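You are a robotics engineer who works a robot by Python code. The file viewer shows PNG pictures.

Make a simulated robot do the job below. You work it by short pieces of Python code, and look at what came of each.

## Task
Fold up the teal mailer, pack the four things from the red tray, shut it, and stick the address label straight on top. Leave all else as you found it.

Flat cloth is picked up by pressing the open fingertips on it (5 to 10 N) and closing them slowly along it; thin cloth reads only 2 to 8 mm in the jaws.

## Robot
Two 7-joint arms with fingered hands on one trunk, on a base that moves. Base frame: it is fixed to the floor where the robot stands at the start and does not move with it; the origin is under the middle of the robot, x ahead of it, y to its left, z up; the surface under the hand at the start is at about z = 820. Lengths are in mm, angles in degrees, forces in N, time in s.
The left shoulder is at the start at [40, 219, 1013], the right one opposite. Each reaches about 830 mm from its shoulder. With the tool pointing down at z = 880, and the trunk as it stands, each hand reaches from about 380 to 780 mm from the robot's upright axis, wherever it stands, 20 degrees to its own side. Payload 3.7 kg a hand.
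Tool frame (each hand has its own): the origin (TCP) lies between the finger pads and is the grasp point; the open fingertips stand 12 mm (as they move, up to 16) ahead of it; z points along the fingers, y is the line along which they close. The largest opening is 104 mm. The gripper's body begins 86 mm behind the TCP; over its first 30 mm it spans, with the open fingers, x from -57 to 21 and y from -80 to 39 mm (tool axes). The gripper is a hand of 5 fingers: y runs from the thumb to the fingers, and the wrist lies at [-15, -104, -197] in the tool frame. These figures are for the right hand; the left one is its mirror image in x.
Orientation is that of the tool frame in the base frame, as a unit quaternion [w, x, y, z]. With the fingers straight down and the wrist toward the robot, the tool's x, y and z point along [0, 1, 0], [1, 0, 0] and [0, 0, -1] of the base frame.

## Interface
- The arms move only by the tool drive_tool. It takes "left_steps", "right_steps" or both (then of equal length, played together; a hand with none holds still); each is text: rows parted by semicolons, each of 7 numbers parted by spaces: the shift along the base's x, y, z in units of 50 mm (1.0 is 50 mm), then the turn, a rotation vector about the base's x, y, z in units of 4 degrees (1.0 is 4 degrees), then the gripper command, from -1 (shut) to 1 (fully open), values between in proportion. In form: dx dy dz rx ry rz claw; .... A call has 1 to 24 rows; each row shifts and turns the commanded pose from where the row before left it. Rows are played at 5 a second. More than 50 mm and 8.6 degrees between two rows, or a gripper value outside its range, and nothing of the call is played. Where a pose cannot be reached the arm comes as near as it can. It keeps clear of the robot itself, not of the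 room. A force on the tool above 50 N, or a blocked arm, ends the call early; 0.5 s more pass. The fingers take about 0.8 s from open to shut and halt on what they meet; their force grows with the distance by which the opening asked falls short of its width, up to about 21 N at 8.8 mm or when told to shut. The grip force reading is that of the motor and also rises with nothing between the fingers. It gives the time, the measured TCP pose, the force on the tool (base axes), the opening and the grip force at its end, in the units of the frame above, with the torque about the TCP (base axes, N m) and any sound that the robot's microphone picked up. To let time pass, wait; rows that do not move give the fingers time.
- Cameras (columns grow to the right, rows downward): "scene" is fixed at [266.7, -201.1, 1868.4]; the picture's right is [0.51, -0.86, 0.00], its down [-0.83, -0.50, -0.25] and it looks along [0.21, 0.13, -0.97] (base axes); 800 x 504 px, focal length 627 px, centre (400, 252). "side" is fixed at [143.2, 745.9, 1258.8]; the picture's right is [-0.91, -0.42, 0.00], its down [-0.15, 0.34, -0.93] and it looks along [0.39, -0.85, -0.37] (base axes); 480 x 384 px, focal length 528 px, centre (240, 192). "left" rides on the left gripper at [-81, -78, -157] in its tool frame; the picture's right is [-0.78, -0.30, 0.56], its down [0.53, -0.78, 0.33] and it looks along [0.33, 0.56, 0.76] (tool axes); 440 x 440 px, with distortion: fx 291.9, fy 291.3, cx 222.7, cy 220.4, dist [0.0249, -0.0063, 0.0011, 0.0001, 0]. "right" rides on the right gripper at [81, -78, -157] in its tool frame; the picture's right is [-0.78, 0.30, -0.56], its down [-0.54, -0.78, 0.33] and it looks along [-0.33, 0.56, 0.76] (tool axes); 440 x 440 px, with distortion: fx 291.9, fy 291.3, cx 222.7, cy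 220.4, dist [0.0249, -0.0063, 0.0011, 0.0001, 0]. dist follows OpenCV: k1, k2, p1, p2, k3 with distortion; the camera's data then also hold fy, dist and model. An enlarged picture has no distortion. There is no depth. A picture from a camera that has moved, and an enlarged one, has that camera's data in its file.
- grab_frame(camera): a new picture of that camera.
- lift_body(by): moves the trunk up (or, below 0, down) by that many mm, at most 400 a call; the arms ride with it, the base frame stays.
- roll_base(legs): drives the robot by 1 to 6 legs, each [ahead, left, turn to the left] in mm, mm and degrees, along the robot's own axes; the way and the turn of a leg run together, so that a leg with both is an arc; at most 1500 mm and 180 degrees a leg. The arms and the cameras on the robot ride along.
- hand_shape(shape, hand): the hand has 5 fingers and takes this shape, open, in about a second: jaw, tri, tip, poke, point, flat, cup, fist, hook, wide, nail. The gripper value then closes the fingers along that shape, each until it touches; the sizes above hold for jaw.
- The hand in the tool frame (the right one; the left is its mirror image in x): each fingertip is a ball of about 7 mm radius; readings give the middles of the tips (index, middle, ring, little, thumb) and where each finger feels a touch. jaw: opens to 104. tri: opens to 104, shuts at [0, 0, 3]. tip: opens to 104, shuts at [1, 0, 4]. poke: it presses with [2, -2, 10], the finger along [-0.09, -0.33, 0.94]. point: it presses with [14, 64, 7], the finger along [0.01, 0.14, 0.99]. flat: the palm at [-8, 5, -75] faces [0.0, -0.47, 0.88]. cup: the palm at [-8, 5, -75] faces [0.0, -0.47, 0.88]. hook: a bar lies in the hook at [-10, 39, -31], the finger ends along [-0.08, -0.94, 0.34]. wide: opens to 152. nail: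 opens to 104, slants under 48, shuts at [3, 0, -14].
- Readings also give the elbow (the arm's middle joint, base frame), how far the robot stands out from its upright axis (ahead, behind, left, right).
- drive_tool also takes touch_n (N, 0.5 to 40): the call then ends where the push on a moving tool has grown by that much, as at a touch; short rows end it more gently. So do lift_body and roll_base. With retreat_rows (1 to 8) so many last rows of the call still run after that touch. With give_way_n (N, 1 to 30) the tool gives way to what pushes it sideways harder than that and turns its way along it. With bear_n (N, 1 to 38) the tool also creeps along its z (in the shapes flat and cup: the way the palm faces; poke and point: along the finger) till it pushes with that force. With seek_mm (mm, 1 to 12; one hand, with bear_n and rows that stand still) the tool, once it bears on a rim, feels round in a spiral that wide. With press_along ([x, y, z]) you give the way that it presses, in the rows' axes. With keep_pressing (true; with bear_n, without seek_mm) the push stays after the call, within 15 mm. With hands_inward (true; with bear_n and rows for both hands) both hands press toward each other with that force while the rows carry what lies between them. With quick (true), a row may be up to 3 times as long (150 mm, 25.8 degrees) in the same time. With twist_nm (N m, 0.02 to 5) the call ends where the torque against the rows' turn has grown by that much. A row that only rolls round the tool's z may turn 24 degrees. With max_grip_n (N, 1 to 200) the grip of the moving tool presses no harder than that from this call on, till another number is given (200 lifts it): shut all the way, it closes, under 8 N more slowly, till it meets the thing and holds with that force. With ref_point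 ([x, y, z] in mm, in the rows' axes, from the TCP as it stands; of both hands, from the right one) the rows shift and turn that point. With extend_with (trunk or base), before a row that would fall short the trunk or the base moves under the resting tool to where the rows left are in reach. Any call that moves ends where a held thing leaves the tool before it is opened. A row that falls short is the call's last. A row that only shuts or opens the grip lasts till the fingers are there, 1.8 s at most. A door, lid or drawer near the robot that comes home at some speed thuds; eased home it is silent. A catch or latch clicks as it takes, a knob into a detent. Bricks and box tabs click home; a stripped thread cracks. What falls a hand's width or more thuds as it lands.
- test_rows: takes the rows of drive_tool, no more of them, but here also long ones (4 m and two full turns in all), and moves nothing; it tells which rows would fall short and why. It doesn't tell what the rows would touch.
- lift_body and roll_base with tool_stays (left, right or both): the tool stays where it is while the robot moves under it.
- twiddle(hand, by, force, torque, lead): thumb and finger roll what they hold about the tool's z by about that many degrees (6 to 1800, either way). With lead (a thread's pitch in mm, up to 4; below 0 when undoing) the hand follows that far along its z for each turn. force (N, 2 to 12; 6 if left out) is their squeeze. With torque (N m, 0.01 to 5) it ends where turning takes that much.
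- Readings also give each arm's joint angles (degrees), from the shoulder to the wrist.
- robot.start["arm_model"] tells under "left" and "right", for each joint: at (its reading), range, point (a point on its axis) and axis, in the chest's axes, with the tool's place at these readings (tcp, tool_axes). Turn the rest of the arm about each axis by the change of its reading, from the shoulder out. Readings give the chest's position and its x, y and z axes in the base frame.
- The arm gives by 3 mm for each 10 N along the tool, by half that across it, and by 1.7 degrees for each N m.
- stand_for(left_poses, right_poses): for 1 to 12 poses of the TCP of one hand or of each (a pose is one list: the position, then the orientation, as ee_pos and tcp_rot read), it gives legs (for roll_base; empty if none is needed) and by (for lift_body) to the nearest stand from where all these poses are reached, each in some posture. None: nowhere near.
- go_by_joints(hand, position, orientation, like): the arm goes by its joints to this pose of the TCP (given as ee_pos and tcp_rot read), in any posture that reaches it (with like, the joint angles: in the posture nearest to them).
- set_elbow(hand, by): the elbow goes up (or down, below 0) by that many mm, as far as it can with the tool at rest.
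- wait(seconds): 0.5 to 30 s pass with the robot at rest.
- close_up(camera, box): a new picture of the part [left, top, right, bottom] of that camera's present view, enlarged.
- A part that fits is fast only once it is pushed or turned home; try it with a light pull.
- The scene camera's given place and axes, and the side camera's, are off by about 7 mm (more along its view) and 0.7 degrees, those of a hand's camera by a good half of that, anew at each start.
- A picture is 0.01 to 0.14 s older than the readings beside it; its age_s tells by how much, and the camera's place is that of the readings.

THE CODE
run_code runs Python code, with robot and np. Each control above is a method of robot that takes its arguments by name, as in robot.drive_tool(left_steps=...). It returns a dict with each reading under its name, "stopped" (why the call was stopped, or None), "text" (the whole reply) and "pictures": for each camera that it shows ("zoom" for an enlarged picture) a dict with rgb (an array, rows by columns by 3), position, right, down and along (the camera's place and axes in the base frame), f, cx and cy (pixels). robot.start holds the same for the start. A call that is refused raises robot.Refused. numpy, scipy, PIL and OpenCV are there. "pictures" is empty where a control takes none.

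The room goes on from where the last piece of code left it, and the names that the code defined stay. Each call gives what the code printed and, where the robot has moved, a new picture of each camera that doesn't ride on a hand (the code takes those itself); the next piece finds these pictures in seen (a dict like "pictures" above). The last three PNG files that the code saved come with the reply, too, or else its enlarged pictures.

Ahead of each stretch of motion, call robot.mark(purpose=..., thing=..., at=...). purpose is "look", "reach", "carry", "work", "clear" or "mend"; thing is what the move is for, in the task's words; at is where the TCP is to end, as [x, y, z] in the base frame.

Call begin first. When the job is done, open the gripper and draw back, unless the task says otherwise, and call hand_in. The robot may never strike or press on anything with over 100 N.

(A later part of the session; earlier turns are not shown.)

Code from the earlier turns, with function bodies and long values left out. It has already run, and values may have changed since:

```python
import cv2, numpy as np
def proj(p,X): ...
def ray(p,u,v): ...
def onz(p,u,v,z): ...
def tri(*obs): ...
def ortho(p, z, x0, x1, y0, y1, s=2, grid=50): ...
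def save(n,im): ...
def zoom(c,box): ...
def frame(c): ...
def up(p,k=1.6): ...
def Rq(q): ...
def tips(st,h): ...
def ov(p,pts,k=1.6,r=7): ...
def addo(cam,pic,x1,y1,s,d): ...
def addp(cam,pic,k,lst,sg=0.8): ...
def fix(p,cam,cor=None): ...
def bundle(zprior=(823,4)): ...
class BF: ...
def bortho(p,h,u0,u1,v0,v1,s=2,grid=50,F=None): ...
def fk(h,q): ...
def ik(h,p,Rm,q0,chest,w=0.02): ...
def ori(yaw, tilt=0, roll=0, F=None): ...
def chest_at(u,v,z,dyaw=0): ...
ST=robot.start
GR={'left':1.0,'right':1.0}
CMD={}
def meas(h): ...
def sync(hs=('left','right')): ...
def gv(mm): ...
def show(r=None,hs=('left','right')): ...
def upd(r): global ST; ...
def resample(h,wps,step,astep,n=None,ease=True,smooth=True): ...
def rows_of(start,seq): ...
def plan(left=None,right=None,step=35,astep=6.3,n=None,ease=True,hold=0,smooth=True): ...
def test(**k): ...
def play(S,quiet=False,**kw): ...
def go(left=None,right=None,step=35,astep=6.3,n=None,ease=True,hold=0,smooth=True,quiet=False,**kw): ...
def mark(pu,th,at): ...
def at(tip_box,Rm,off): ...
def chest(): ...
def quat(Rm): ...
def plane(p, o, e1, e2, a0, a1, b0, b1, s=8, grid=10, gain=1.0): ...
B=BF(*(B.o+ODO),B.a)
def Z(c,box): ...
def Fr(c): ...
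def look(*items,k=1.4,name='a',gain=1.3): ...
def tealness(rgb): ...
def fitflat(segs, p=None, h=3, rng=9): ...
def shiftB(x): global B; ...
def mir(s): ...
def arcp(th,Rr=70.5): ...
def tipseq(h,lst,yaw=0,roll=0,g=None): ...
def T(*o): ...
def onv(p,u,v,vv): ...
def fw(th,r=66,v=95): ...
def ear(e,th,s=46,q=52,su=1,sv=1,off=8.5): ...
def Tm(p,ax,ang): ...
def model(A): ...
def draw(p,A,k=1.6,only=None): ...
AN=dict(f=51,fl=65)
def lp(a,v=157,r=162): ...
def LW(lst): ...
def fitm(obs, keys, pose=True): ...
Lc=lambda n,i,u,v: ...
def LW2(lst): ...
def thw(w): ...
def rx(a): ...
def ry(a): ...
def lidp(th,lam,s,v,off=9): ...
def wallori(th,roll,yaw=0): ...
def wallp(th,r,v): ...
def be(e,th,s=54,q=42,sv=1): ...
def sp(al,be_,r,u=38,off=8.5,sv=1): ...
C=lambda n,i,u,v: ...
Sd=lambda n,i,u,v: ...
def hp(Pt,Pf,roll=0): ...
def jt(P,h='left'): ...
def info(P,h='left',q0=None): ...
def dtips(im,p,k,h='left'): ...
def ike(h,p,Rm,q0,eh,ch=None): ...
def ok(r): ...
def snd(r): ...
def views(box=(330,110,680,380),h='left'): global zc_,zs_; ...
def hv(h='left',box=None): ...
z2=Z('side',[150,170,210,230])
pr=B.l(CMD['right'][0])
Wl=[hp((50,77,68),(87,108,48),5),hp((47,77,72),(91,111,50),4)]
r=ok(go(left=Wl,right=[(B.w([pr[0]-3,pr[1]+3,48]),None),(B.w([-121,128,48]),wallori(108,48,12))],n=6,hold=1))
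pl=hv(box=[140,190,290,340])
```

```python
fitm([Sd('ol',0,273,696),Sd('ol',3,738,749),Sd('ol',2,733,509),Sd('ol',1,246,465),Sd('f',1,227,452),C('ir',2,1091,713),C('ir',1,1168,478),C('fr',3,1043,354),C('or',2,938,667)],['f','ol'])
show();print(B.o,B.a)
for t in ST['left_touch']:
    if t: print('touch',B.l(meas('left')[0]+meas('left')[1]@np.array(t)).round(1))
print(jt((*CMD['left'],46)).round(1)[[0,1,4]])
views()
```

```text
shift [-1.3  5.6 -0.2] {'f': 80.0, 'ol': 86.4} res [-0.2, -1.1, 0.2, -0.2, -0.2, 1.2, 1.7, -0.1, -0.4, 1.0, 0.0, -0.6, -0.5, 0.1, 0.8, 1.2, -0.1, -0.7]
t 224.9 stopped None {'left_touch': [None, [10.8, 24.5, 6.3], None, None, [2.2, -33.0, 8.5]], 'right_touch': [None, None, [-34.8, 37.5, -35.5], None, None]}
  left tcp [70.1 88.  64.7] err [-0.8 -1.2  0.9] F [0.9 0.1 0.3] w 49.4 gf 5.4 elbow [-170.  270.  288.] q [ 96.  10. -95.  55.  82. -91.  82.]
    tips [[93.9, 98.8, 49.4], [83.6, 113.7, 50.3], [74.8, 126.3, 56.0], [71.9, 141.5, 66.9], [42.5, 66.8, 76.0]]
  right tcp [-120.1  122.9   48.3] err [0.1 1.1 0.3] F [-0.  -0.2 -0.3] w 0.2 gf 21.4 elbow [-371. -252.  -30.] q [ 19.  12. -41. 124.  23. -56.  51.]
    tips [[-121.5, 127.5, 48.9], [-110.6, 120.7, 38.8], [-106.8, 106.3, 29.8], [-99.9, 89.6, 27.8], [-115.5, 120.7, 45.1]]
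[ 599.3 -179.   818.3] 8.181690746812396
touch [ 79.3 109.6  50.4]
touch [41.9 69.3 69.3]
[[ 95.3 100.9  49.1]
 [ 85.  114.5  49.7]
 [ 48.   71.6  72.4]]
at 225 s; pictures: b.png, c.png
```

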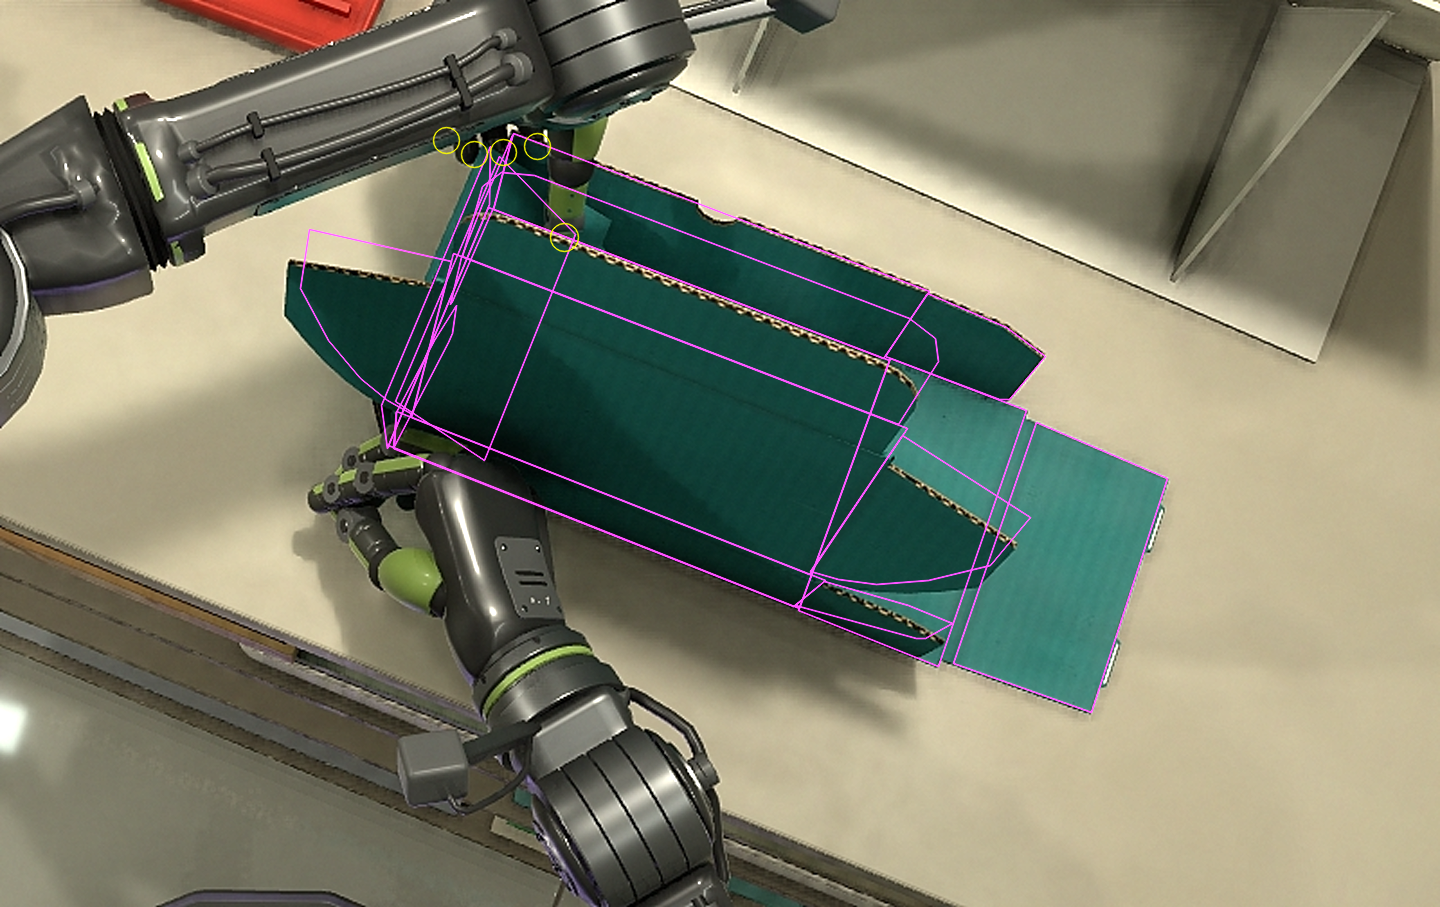

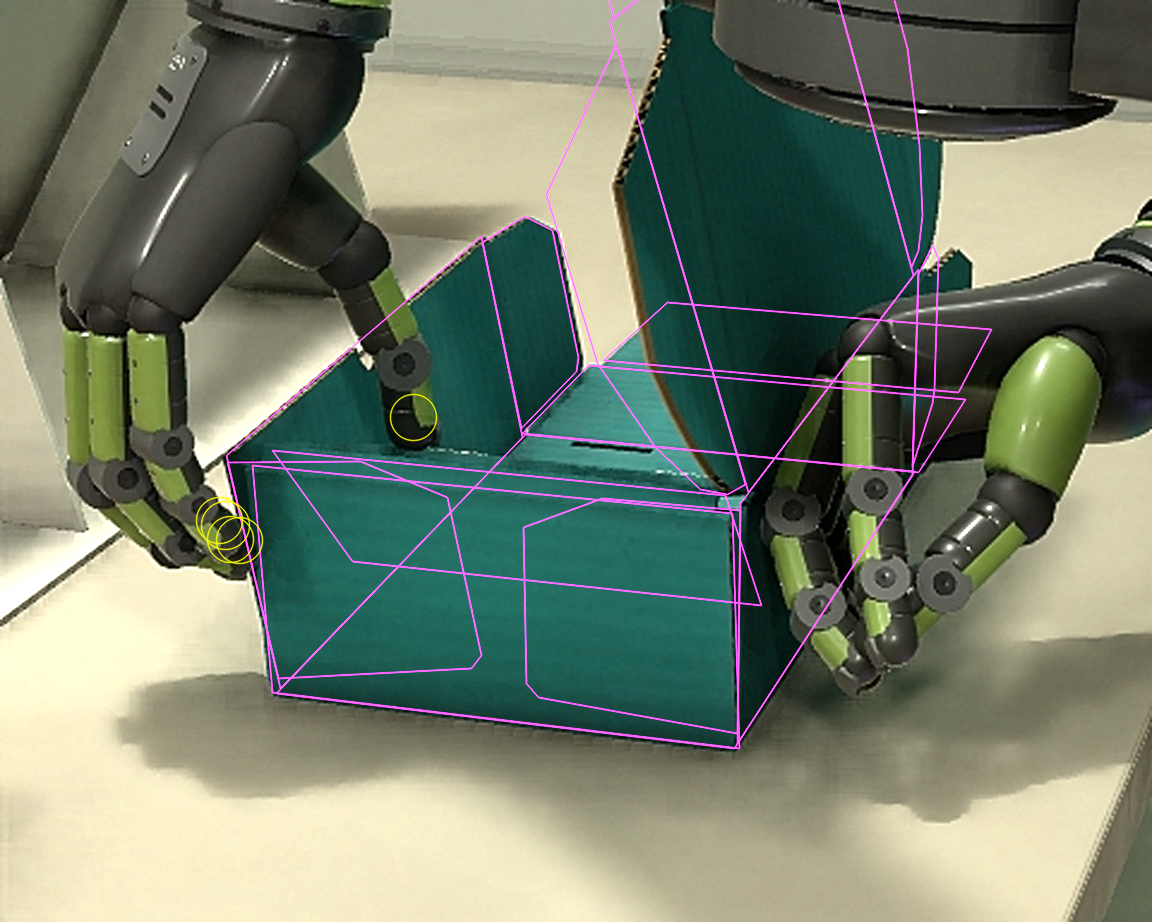

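```python
Wl=[hp((42,71,72),(94,114,46),3),hp((38,71,72),(90,116,45),3),hp((34,73,71),(81,115.5,44),3),hp((33,75,69),(72.5,114.5,44),3)]
for P in Wl: info(P)
S=plan(left=Wl,n=10,hold=2);pr=B.l(CMD['right'][0])
Sr=plan(right=[(B.w([-116.5,pr[1],48]),None)],n=3)['right'];S['right']=[(*CMD['right'],GR['right'])]*7+Sr+[Sr[-1]]*2
r=ok(play(S));AN.update(f=89,ol=88)
for t in ST['left_touch']:
    if t: print('touch',B.l(meas('left')[0]+meas('left')[1]@np.array(t)).round(1))
pl=hv(box=[140,190,290,340]);views()
```

```text
w 58 [[98, 109, 45], [87, 122, 46], [79, 137, 50], [73, 151, 65], [42, 71, 72], [46, 80, 283], [112, 13, 232]] q [95, 11, -95, 58, 81, -91, 85] e 0.0 elb [-168.  281.  286.]
w 60 [[94, 111, 44], [83, 124, 45], [74, 138, 49], [68, 153, 64], [38, 71, 72], [43, 82, 283], [110, 16, 232]] q [95, 12, -95, 59, 81, -91, 87] e 0.0 elb [-168.  285.  286.]
w 55 [[85, 111, 43], [73, 124, 44], [65, 138, 48], [59, 152, 63], [34, 73, 71], [42, 86, 283], [109, 21, 231]] q [95, 13, -95, 61, 82, -92, 89] e 0.0 elb [-169.  290.  285.]
w 47 [[76, 110, 43], [65, 122, 44], [55, 136, 48], [49, 150, 62], [33, 75, 69], [40, 89, 282], [110, 26, 230]] q [95, 14, -94, 62, 83, -92, 92] e 0.0 elb [-170.  294.  284.]
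t 227.8 stopped None {'left_mean force': [3.9, 1.46, 0.42], 'left_touch': [[-3.7, 25.7, 6.4], [7.4, 27.2, 4.9], None, None, [1.8, -22.0, 6.7]], 'right_mean force': [-4.66, -1.59, 1.36], 'right_touch': [None, None, [-33.6, 35.7, -35.1], None, None]}
  left tcp [54.3 95.9 61.1] err [0.6 0.3 1.9] F [3.7 0.6 0. ] w 43.9 gf 3.3 elbow [-170.  295.  290.] q [ 96.  14. -96.  62.  85. -92.  91.]
    tips [[76.0, 109.7, 45.3], [65.5, 122.9, 45.2], [51.4, 131.9, 51.8], [46.4, 148.1, 62.2], [36.4, 77.6, 70.4]]
  right tcp [-116.6  124.    49.1] err [-0.1  2.1  1.1] F [-3.7  0.   0.7] w 0.2 gf 21.2 elbow [-370. -251.  -36.] q [ 20.  12. -41. 123.  23. -56.  51.]
    tips [[-118.0, 128.6, 49.7], [-107.1, 121.7, 39.6], [-104.4, 107.4, 30.6], [-96.5, 90.6, 28.6], [-112.1, 121.7, 45.9]]
touch [ 71.3 108.2  44.5]
touch [ 65.  117.5  45.8]
touch [36.7 81.2 64.2]
at 228 s; pictures: scene, side, a.png, b.png, c.png
```

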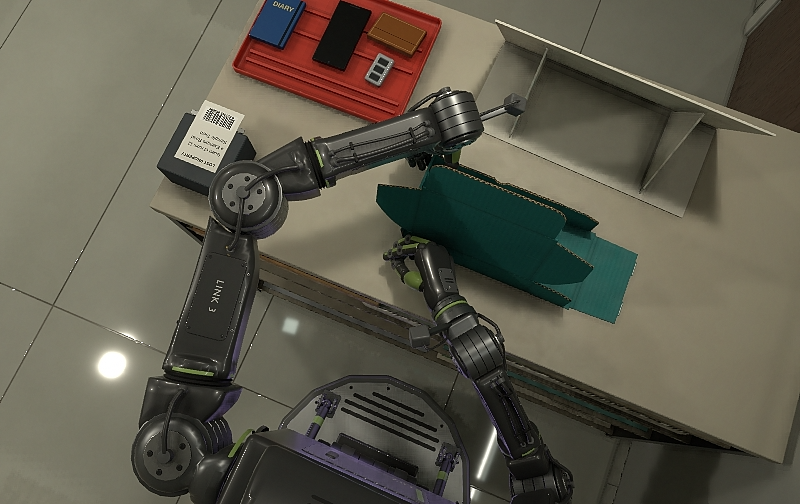

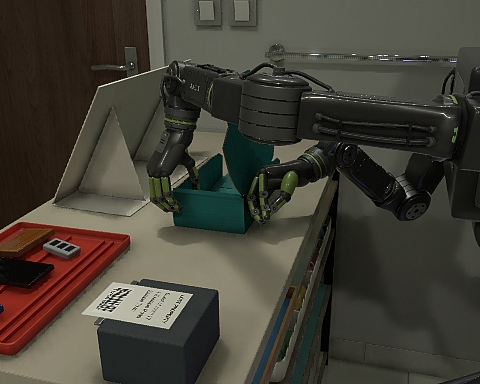

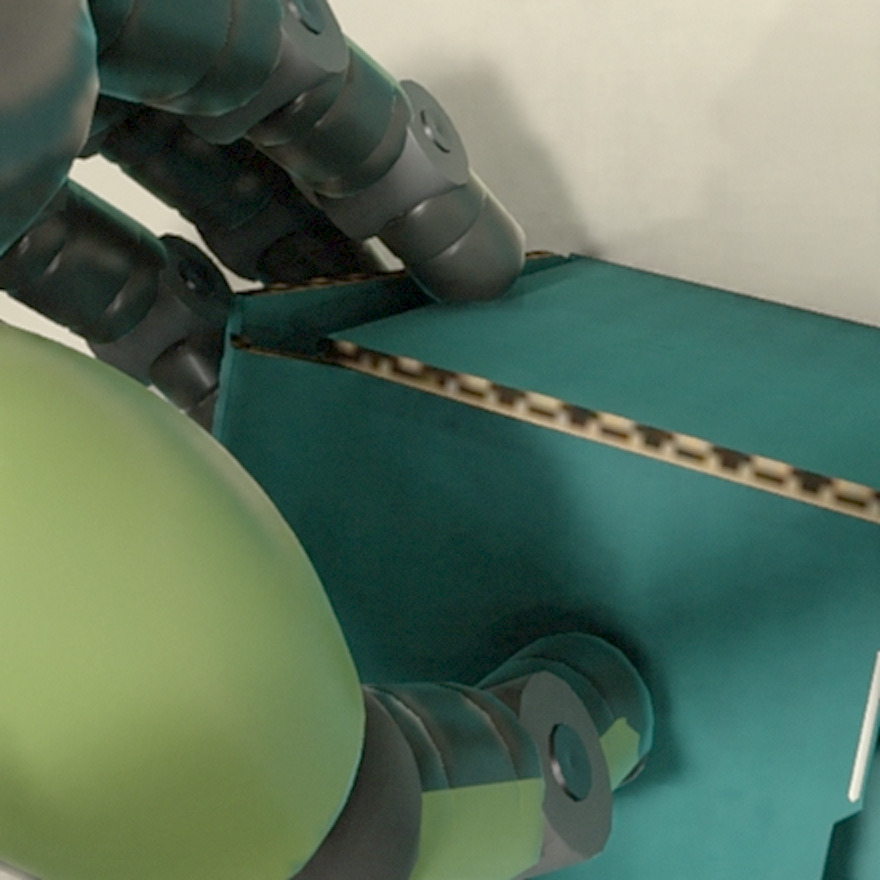

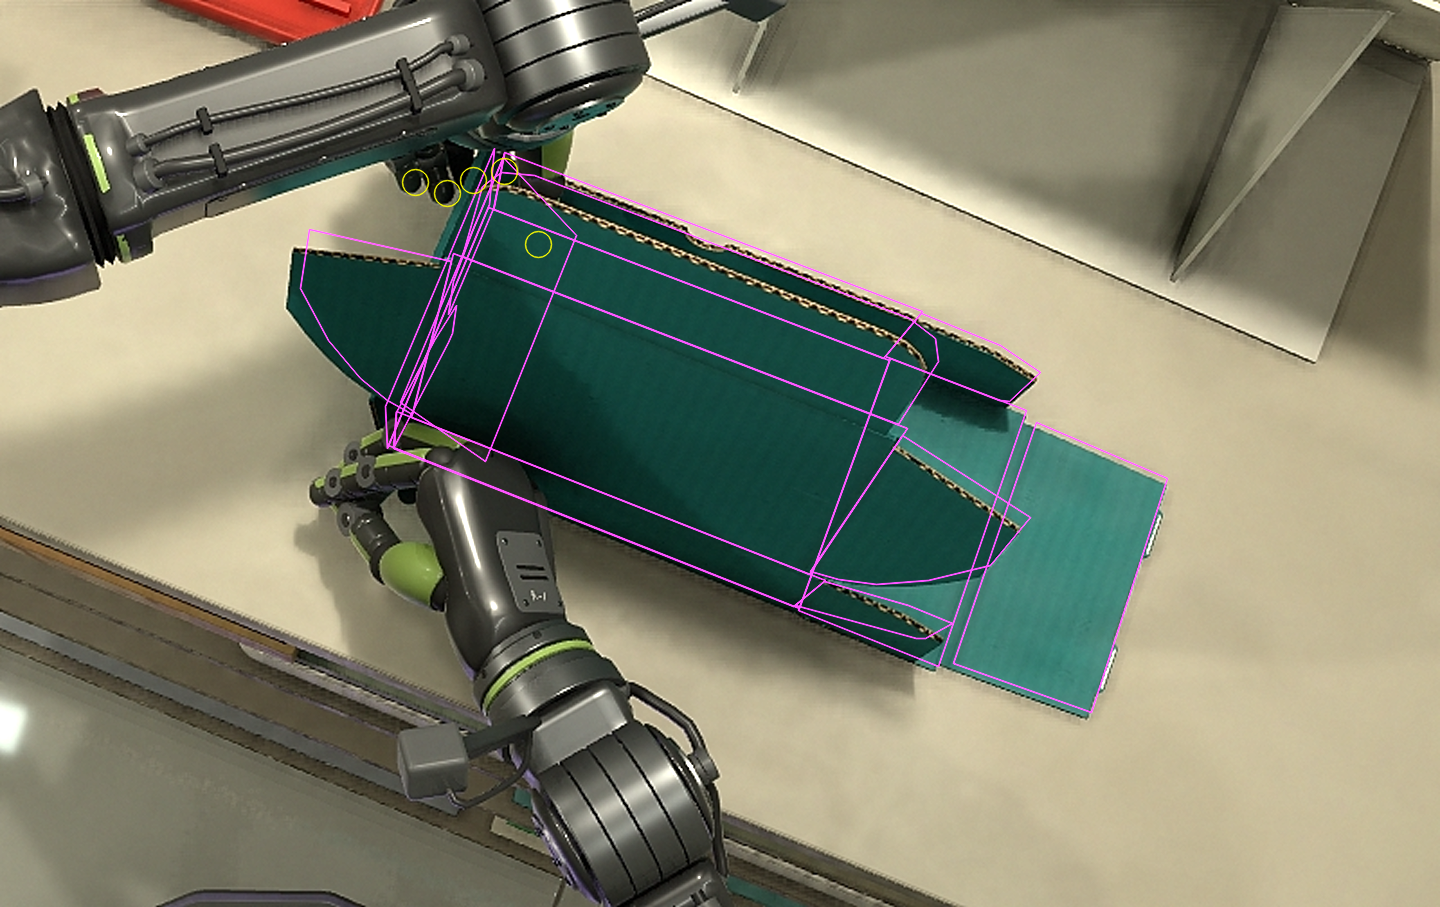

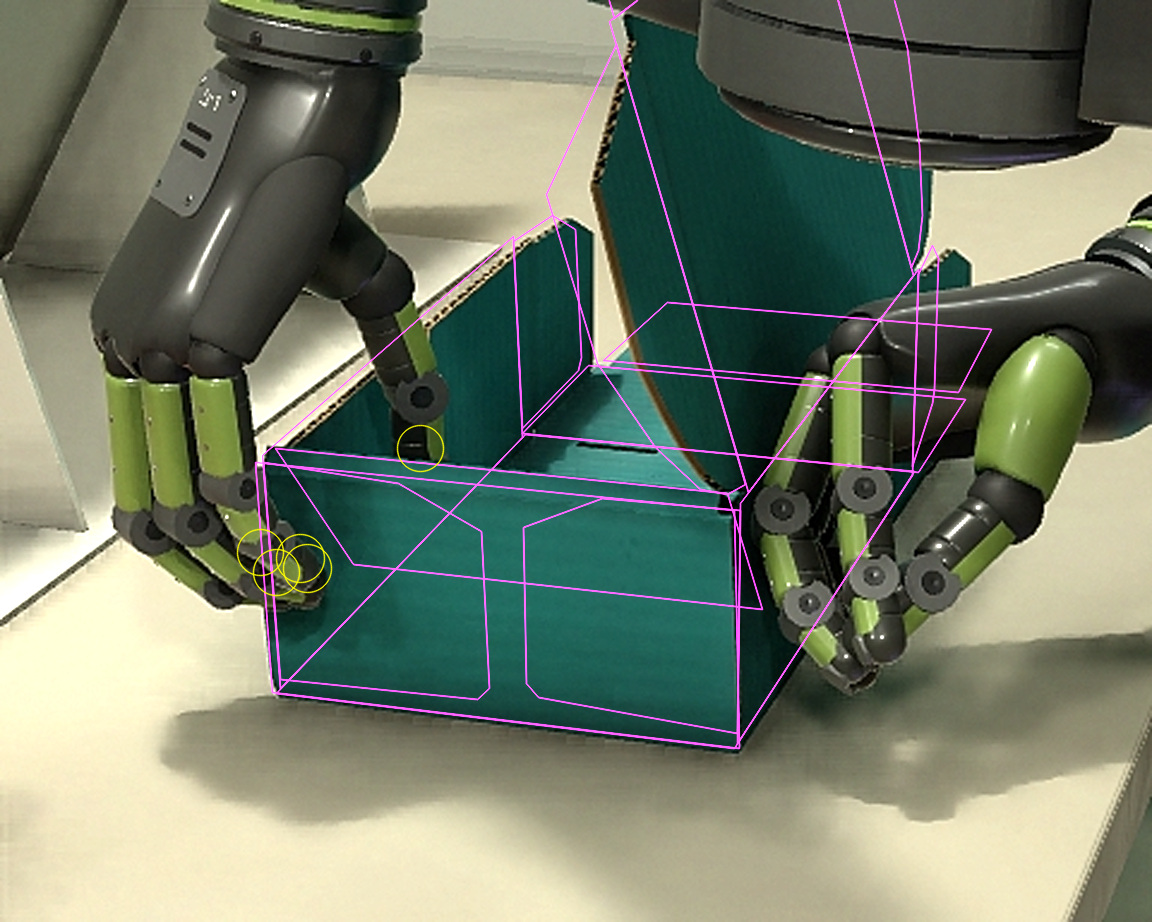

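```python
Wl=[hp((40,82,59),(73.5,114,43),4),hp((48,89,50),(74.5,113,41),5),hp((55,95.5,44),(74.5,112.5,40),6),hp((58,99,42),(73,111.5,39),6)]
for P in Wl: info(P)
mark('work','left side wall of the mailer',Wl[-1][0])
r=ok(go(left=Wl,n=11,hold=3));show(hs=['right']);snd(r)
for t in ST['left_touch']:
    if t: print('touch',B.l(meas('left')[0]+meas('left')[1]@np.array(t)).round(1))
AN.update(f=90,ol=90,sl=90,il=90)
pl=hv();views()
```

```text
w 35 [[77, 109, 42], [66, 122, 43], [57, 135, 47], [50, 149, 63], [40, 82, 59], [32, 76, 275], [103, 15, 222]] q [96, 13, -98, 63, 81, -91, 93] e 0.0 elb [-170.  289.  289.]
w 23 [[78, 108, 40], [67, 121, 41], [58, 135, 46], [51, 147, 62], [48, 89, 50], [24, 64, 265], [96, 5, 212]] q [97, 12, -101, 65, 77, -91, 93] e 0.0 elb [-169.  284.  290.]
w 12 [[78, 108, 39], [67, 121, 40], [58, 134, 46], [50, 146, 62], [55, 96, 44], [14, 52, 256], [88, -5, 203]] q [97, 11, -103, 67, 74, -91, 95] e 0.0 elb [-169.  279.  292.]
w 6 [[77, 107, 38], [66, 120, 39], [57, 133, 45], [49, 145, 61], [58, 99, 42], [14, 54, 254], [86, -4, 201]] q [97, 11, -103, 67, 73, -90, 94] e 0.0 elb [-169.  281.  292.]
t 231.1 stopped None {'left_mean force': [1.49, -0.19, 0.65], 'left_touch': [[-2.7, 13.3, 3.6], None, None, None, [2.5, -0.7, -0.5]], 'right_mean force': [-1.85, -0.52, 0.26], 'right_touch': [None, [-15.7, 42.0, -30.5], [-34.2, 37.2, -35.6], None, None]}
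  left tcp [ 65.9 105.4  45.4] err [-0.2  0.1  2. ] F [ 2.4 -1.7 -0.1] w 22.4 gf 21.3 elbow [-172.  281.  293.] q [  97.   11. -102.   67.   73.  -90.   94.]
    tips [[81.5, 111.8, 39.6], [71.1, 124.1, 41.9], [62.3, 137.0, 45.3], [55.8, 151.2, 58.6], [63.1, 100.1, 47.2]]
t 231.1 stopped None {'left_mean force': [1.49, -0.19, 0.65], 'left_touch': [[-2.7, 13.3, 3.6], None, None, None, [2.5, -0.7, -0.5]], 'right_mean force': [-1.85, -0.52, 0.26], 'right_touch': [None, [-15.7, 42.0, -30.5], [-34.2, 37.2, -35.6], None, None]}
  right tcp [-117.6  123.2   48.5] err [-1.1  1.3  0.5] F [-4.1 -0.7  1.1] w 0.2 gf 20.9 elbow [-367. -249.  -35.] q [ 20.  12. -41. 123.  24. -56.  51.]
    tips [[-119.0, 127.8, 49.1], [-108.1, 121.0, 39.0], [-104.9, 107.0, 30.0], [-97.5, 89.8, 28.0], [-113.1, 120.9, 45.3]]
sound: []
touch [ 77.  111.6  39.5]
touch [ 63.9 106.9  46.3]
at 231 s; pictures: scene, side, a.png, b.png, c.png
```

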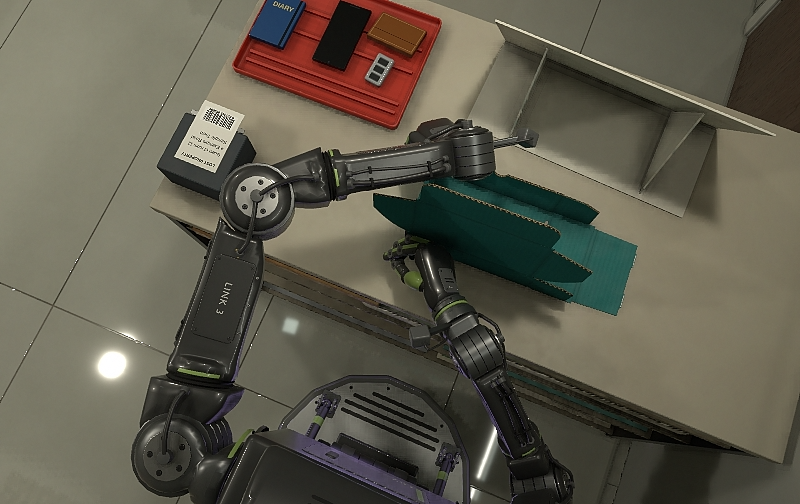

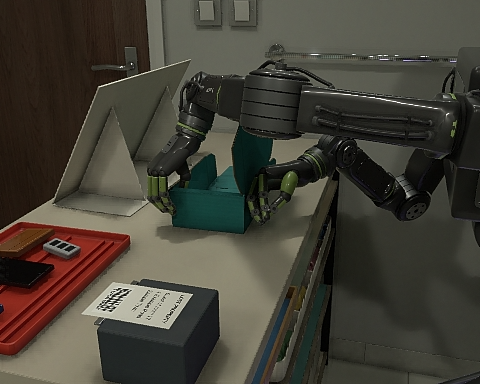

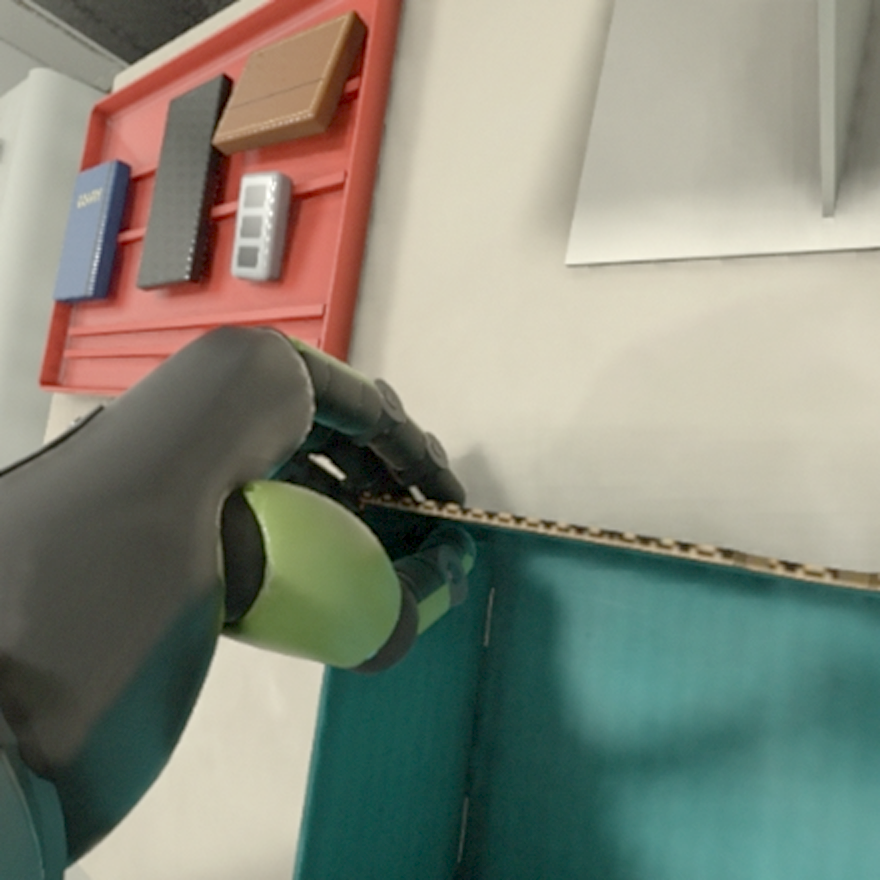

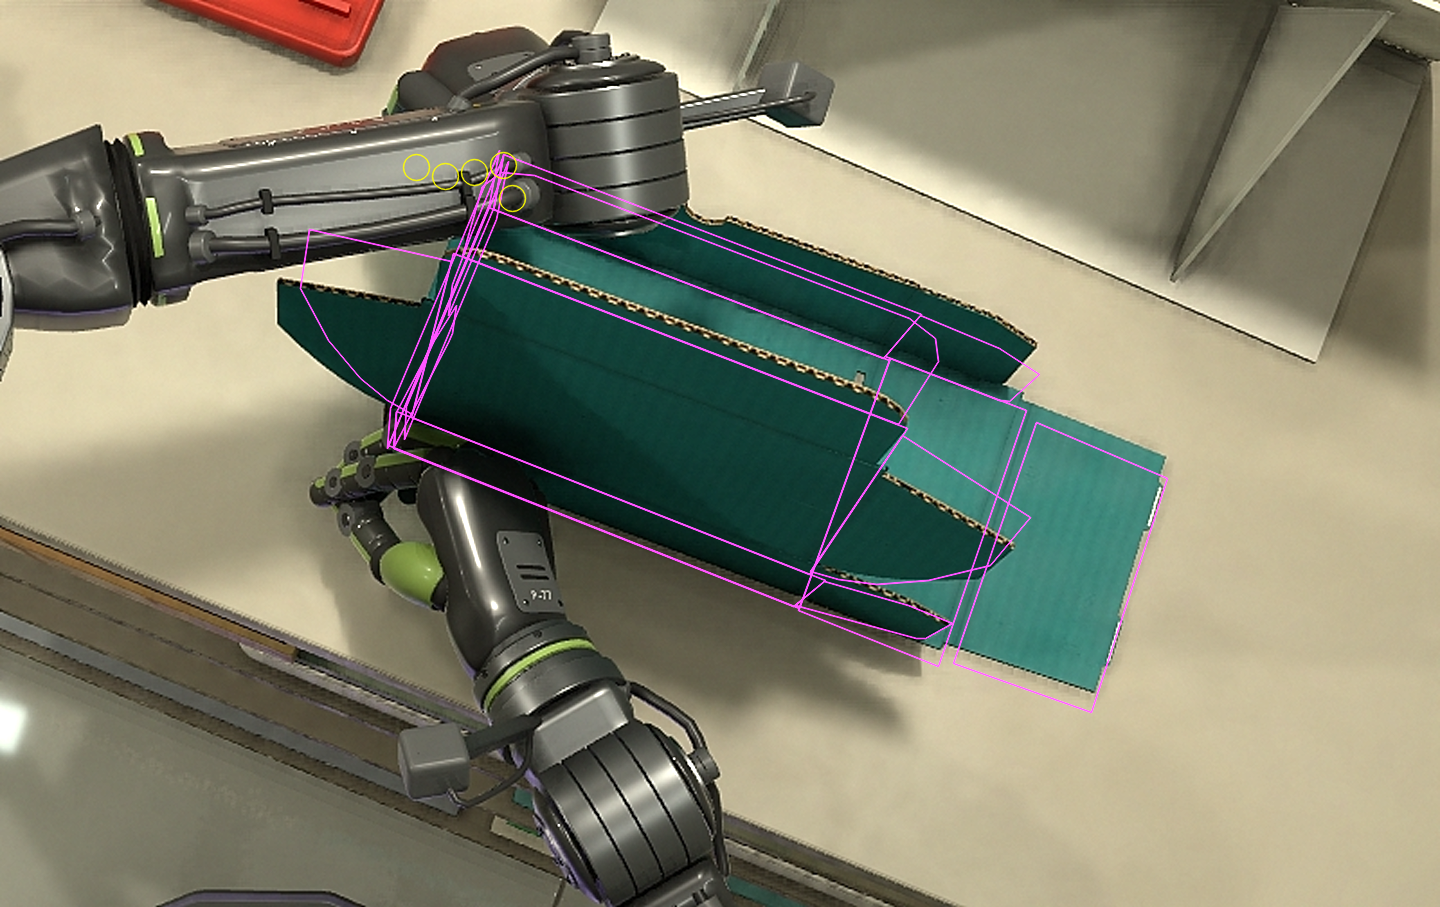

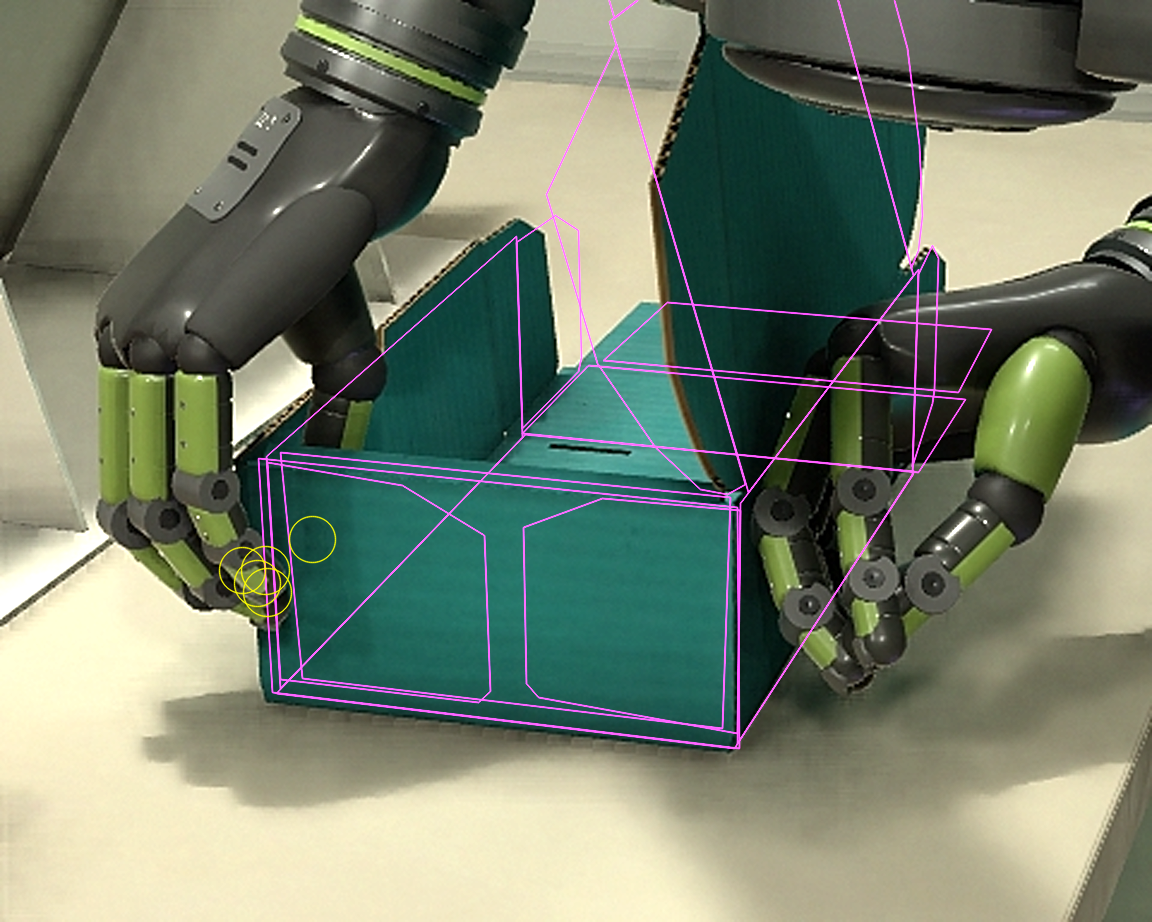

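```python
fitm([Sd('ol',0,268,701),Sd('ol',3,737,752),Sd('ol',2,733,505),Sd('f',1,233,455),C('ir',2,1094,692),C('ir',1,1166,458),C('fr',3,1037,343),C('or',2,940,649)],['f','ol'])
show();print(B.o,B.a)
for t in ST['left_touch']:
    if t: print('touch',B.l(meas('left')[0]+meas('left')[1]@np.array(t)).round(1))
pl=Z('left',[165,225,275,335]);p2=Z('left',[130,300,270,440])
save('a',np.hstack([np.clip(255*(draw(pl,AN,2,only=[])/255.)**.5*1.4,0,255),np.clip(255*(draw(p2,AN,2,only=['base','il'])/255.)**.5*1.4,0,255)]))
z2=Z('side',[150,170,210,230]);z3=Z('side',[215,175,275,235]);save('b',np.clip(255*(np.hstack([up(z2,2),up(z3,2)])/255.)**.55*1.3,0,255))
```

```text
shift [3.2 3.1 1.5] {'f': 83.5, 'ol': 90.8} res [-0.9, -0.6, -0.1, -0.7, 0.8, 0.5, -0.4, 1.7, 0.2, -0.0, -1.2, -0.5, 0.4, 0.8, 0.3, 0.4]
t 231.1 stopped None {'left_mean force': [1.49, -0.19, 0.65], 'left_touch': [[-2.7, 13.3, 3.6], None, None, None, [2.5, -0.7, -0.5]], 'right_mean force': [-1.85, -0.52, 0.26], 'right_touch': [None, [-15.7, 42.0, -30.5], [-34.2, 37.2, -35.6], None, None]}
  left tcp [ 65.3 100.6  45.4] err [-0.2  0.1  2. ] F [ 2.3 -1.7 -0.1] w 22.4 gf 21.3 elbow [-168.  283.  293.] q [  97.   11. -102.   67.   73.  -90.   94.]
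    tips [[81.1, 106.6, 39.6], [71.0, 119.2, 41.9], [62.5, 132.3, 45.3], [56.5, 146.6, 58.6], [62.4, 95.4, 47.2]]
  right tcp [-117.7  123.2   48.5] err [-1.1  1.3  0.5] F [-4.2 -0.6  1.1] w 0.2 gf 20.9 elbow [-377. -243.  -35.] q [ 20.  12. -41. 123.  24. -56.  51.]
    tips [[-119.0, 127.9, 49.1], [-108.2, 120.8, 39.0], [-105.4, 106.8, 30.0], [-98.4, 89.4, 28.0], [-113.2, 120.9, 45.3]]
[ 602.1 -175.5  818.3] 9.689292566871236
touch [ 76.6 106.6  39.5]
touch [ 63.4 102.2  46.3]
at 231 s; pictures: a.png, b.png
```

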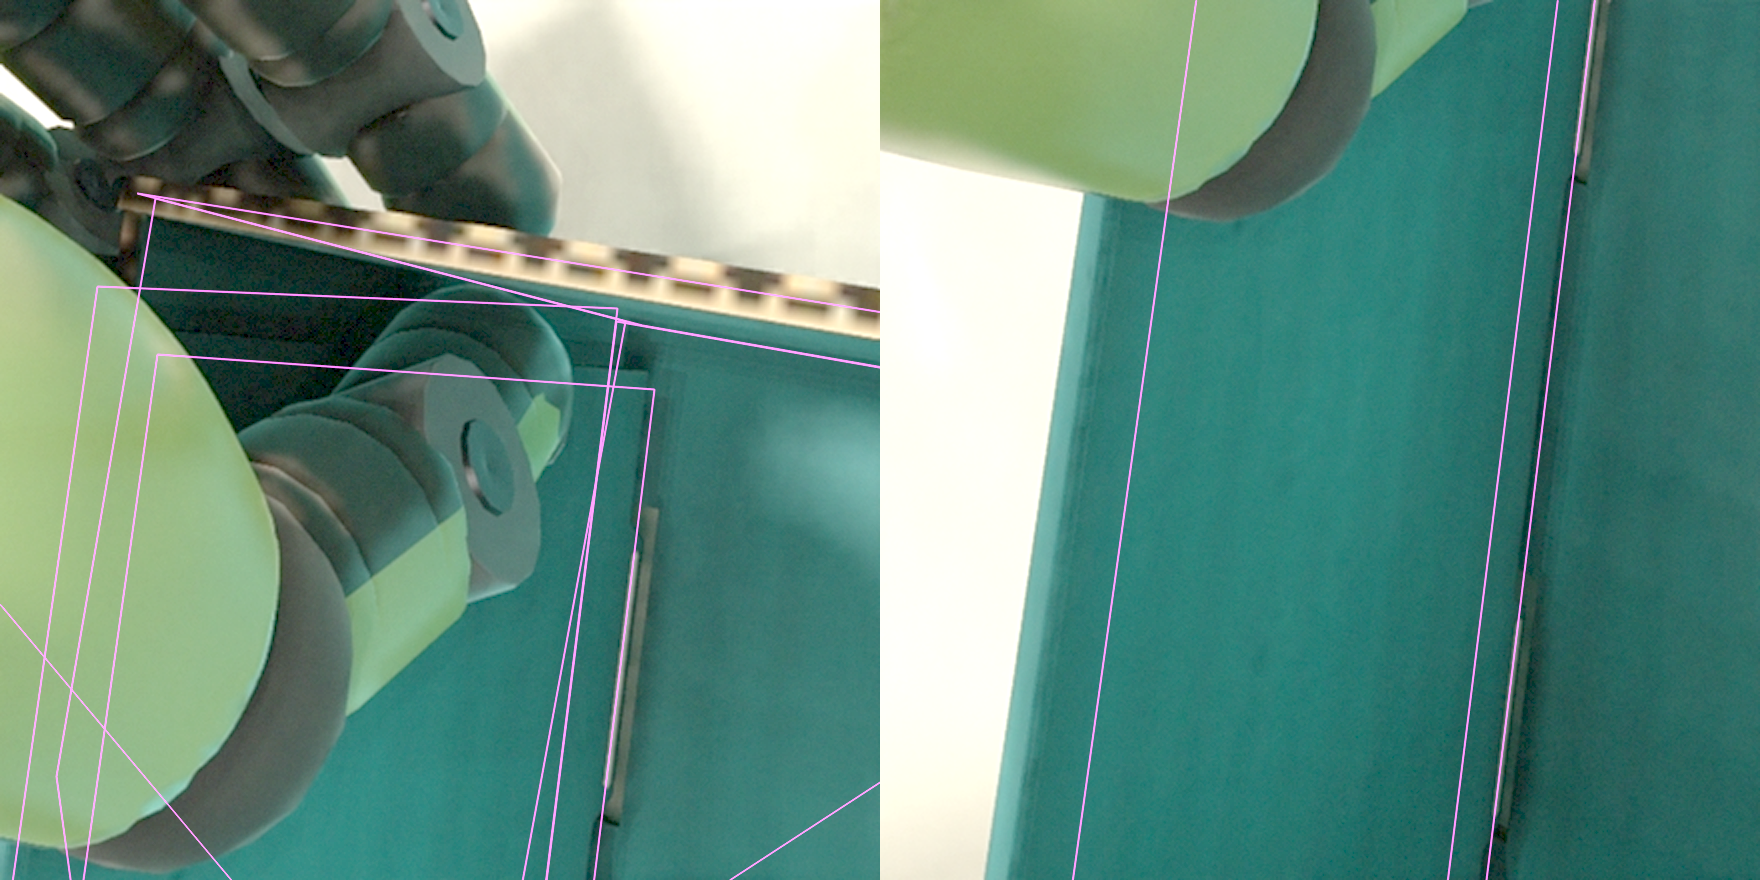

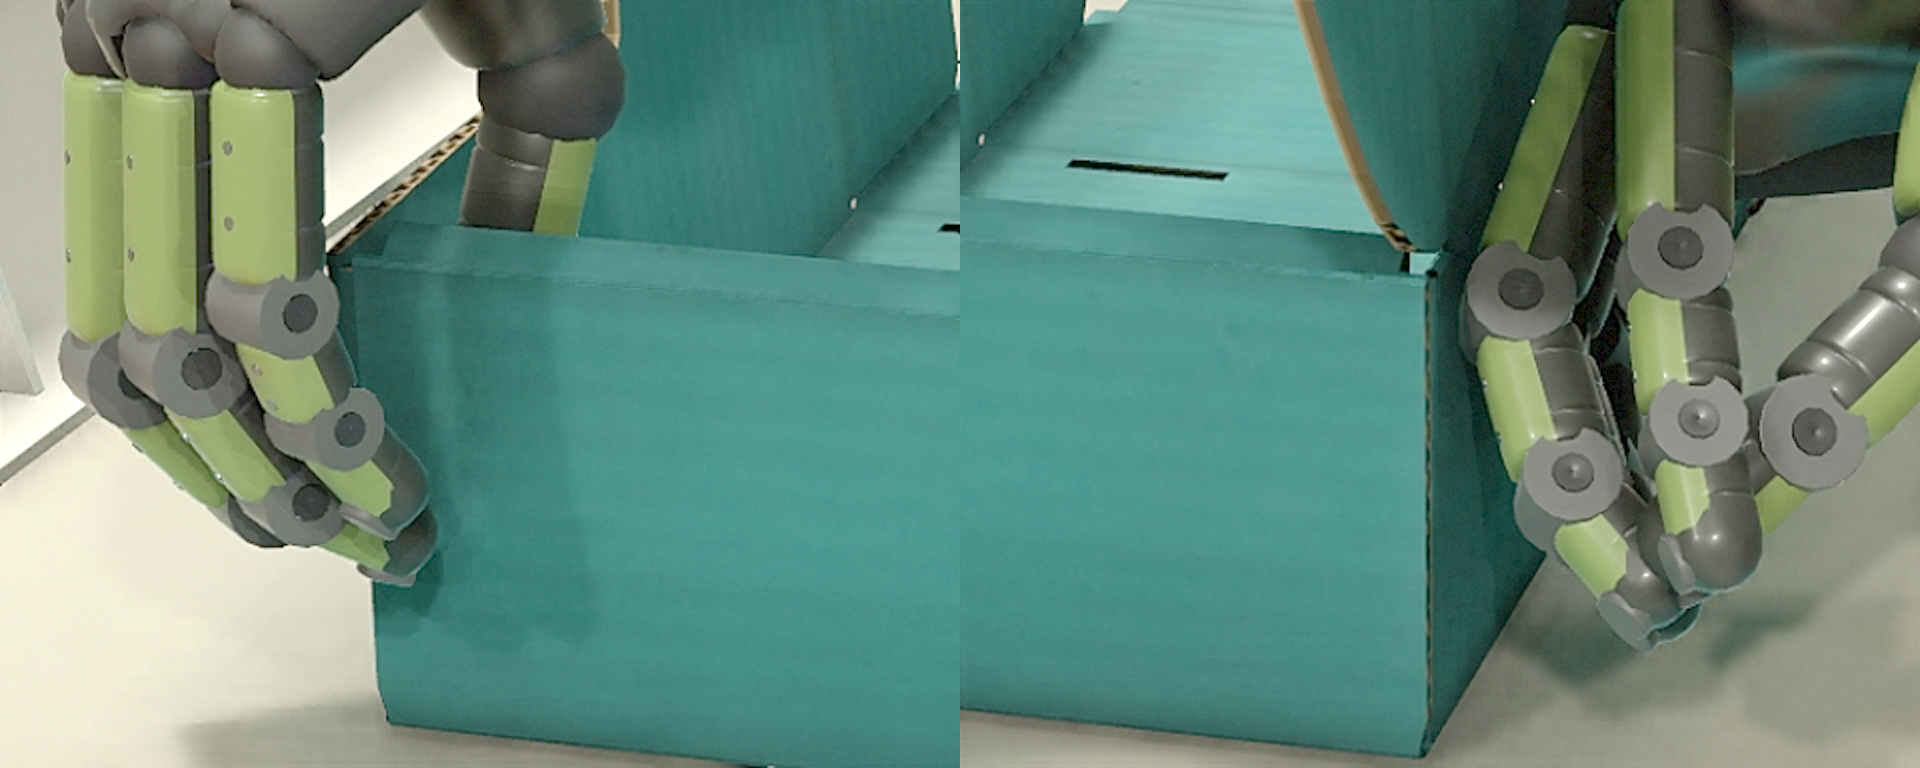

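```python
p0,R0_=CMD['left']
r=ok(go(left=[(p0+B.R@[-1.5,0,-8],None)],n=4,hold=3));snd(r)
for t in ST['left_touch']:
    if t: print('touch',B.l(meas('left')[0]+meas('left')[1]@np.array(t)).round(1))
def zz():
    pl=Z('left',[165,225,275,335]);p2=Z('left',[130,300,270,440])
    save('a',np.clip(255*(np.hstack([up(pl,2),up(p2,2)])/255.)**.5*1.4,0,255))
    z2=Z('side',[150,170,210,230]);z3=Z('side',[215,175,275,235]);save('b',np.clip(255*(np.hstack([up(z2,2),up(z3,2)])/255.)**.55*1.3,0,255))
zz();print(r['text'][-400:])
```

```text
t 233.2 stopped None {'left_mean force': [5.92, 2.11, 11.34], 'left_touch': [[-4.0, 9.0, 2.7], [8.1, 8.9, 5.0], None, None, [1.1, 0.7, -0.3]], 'right_mean force': [-3.7, -1.06, -0.01], 'right_touch': [None, [-16.4, 42.7, -30.9], [-33.9, 37.0, -34.2], None, None]}
  left tcp [ 66.9 101.2  41.8] err [3.  0.6 6.4] F [ 6.3  1.  10.6] w 13.2 gf 17.3 elbow [-166.  283.  292.] q [  97.   11. -102.   67.   72.  -90.   94.]
    tips [[79.3, 102.4, 36.9], [68.4, 117.7, 39.6], [58.8, 128.7, 43.1], [53.1, 143.0, 56.3], [65.6, 98.0, 41.9]]
sound: []
touch [ 75.8 103.5  37.4]
touch [ 68.1 113.   36.4]
touch [ 66.9 102.5  42.1]
, 123.1, 23.4, -56.2, 51.4]
right_elbow: [270.7, -480.0, 784.1]
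left joints allow a turn about the tool's z of: [130.0, -40.0]
trunk travel left (down, up): [-315.0, 156.0]
robot x, y, heading: [75.1, -231.4, 7.4]
stands out: [650.0, 393.0, 335.0, 343.0]
chest position: [77.4, -231.4, 1075.2]
chest axes: [[0.9915, 0.1299, -0.0011], [-0.1299, 0.9915, -0.0001], [0.0011, 0.0003, 1.0]]
stops so far: 1
at 233 s; pictures: scene, side, a.png, b.png
```

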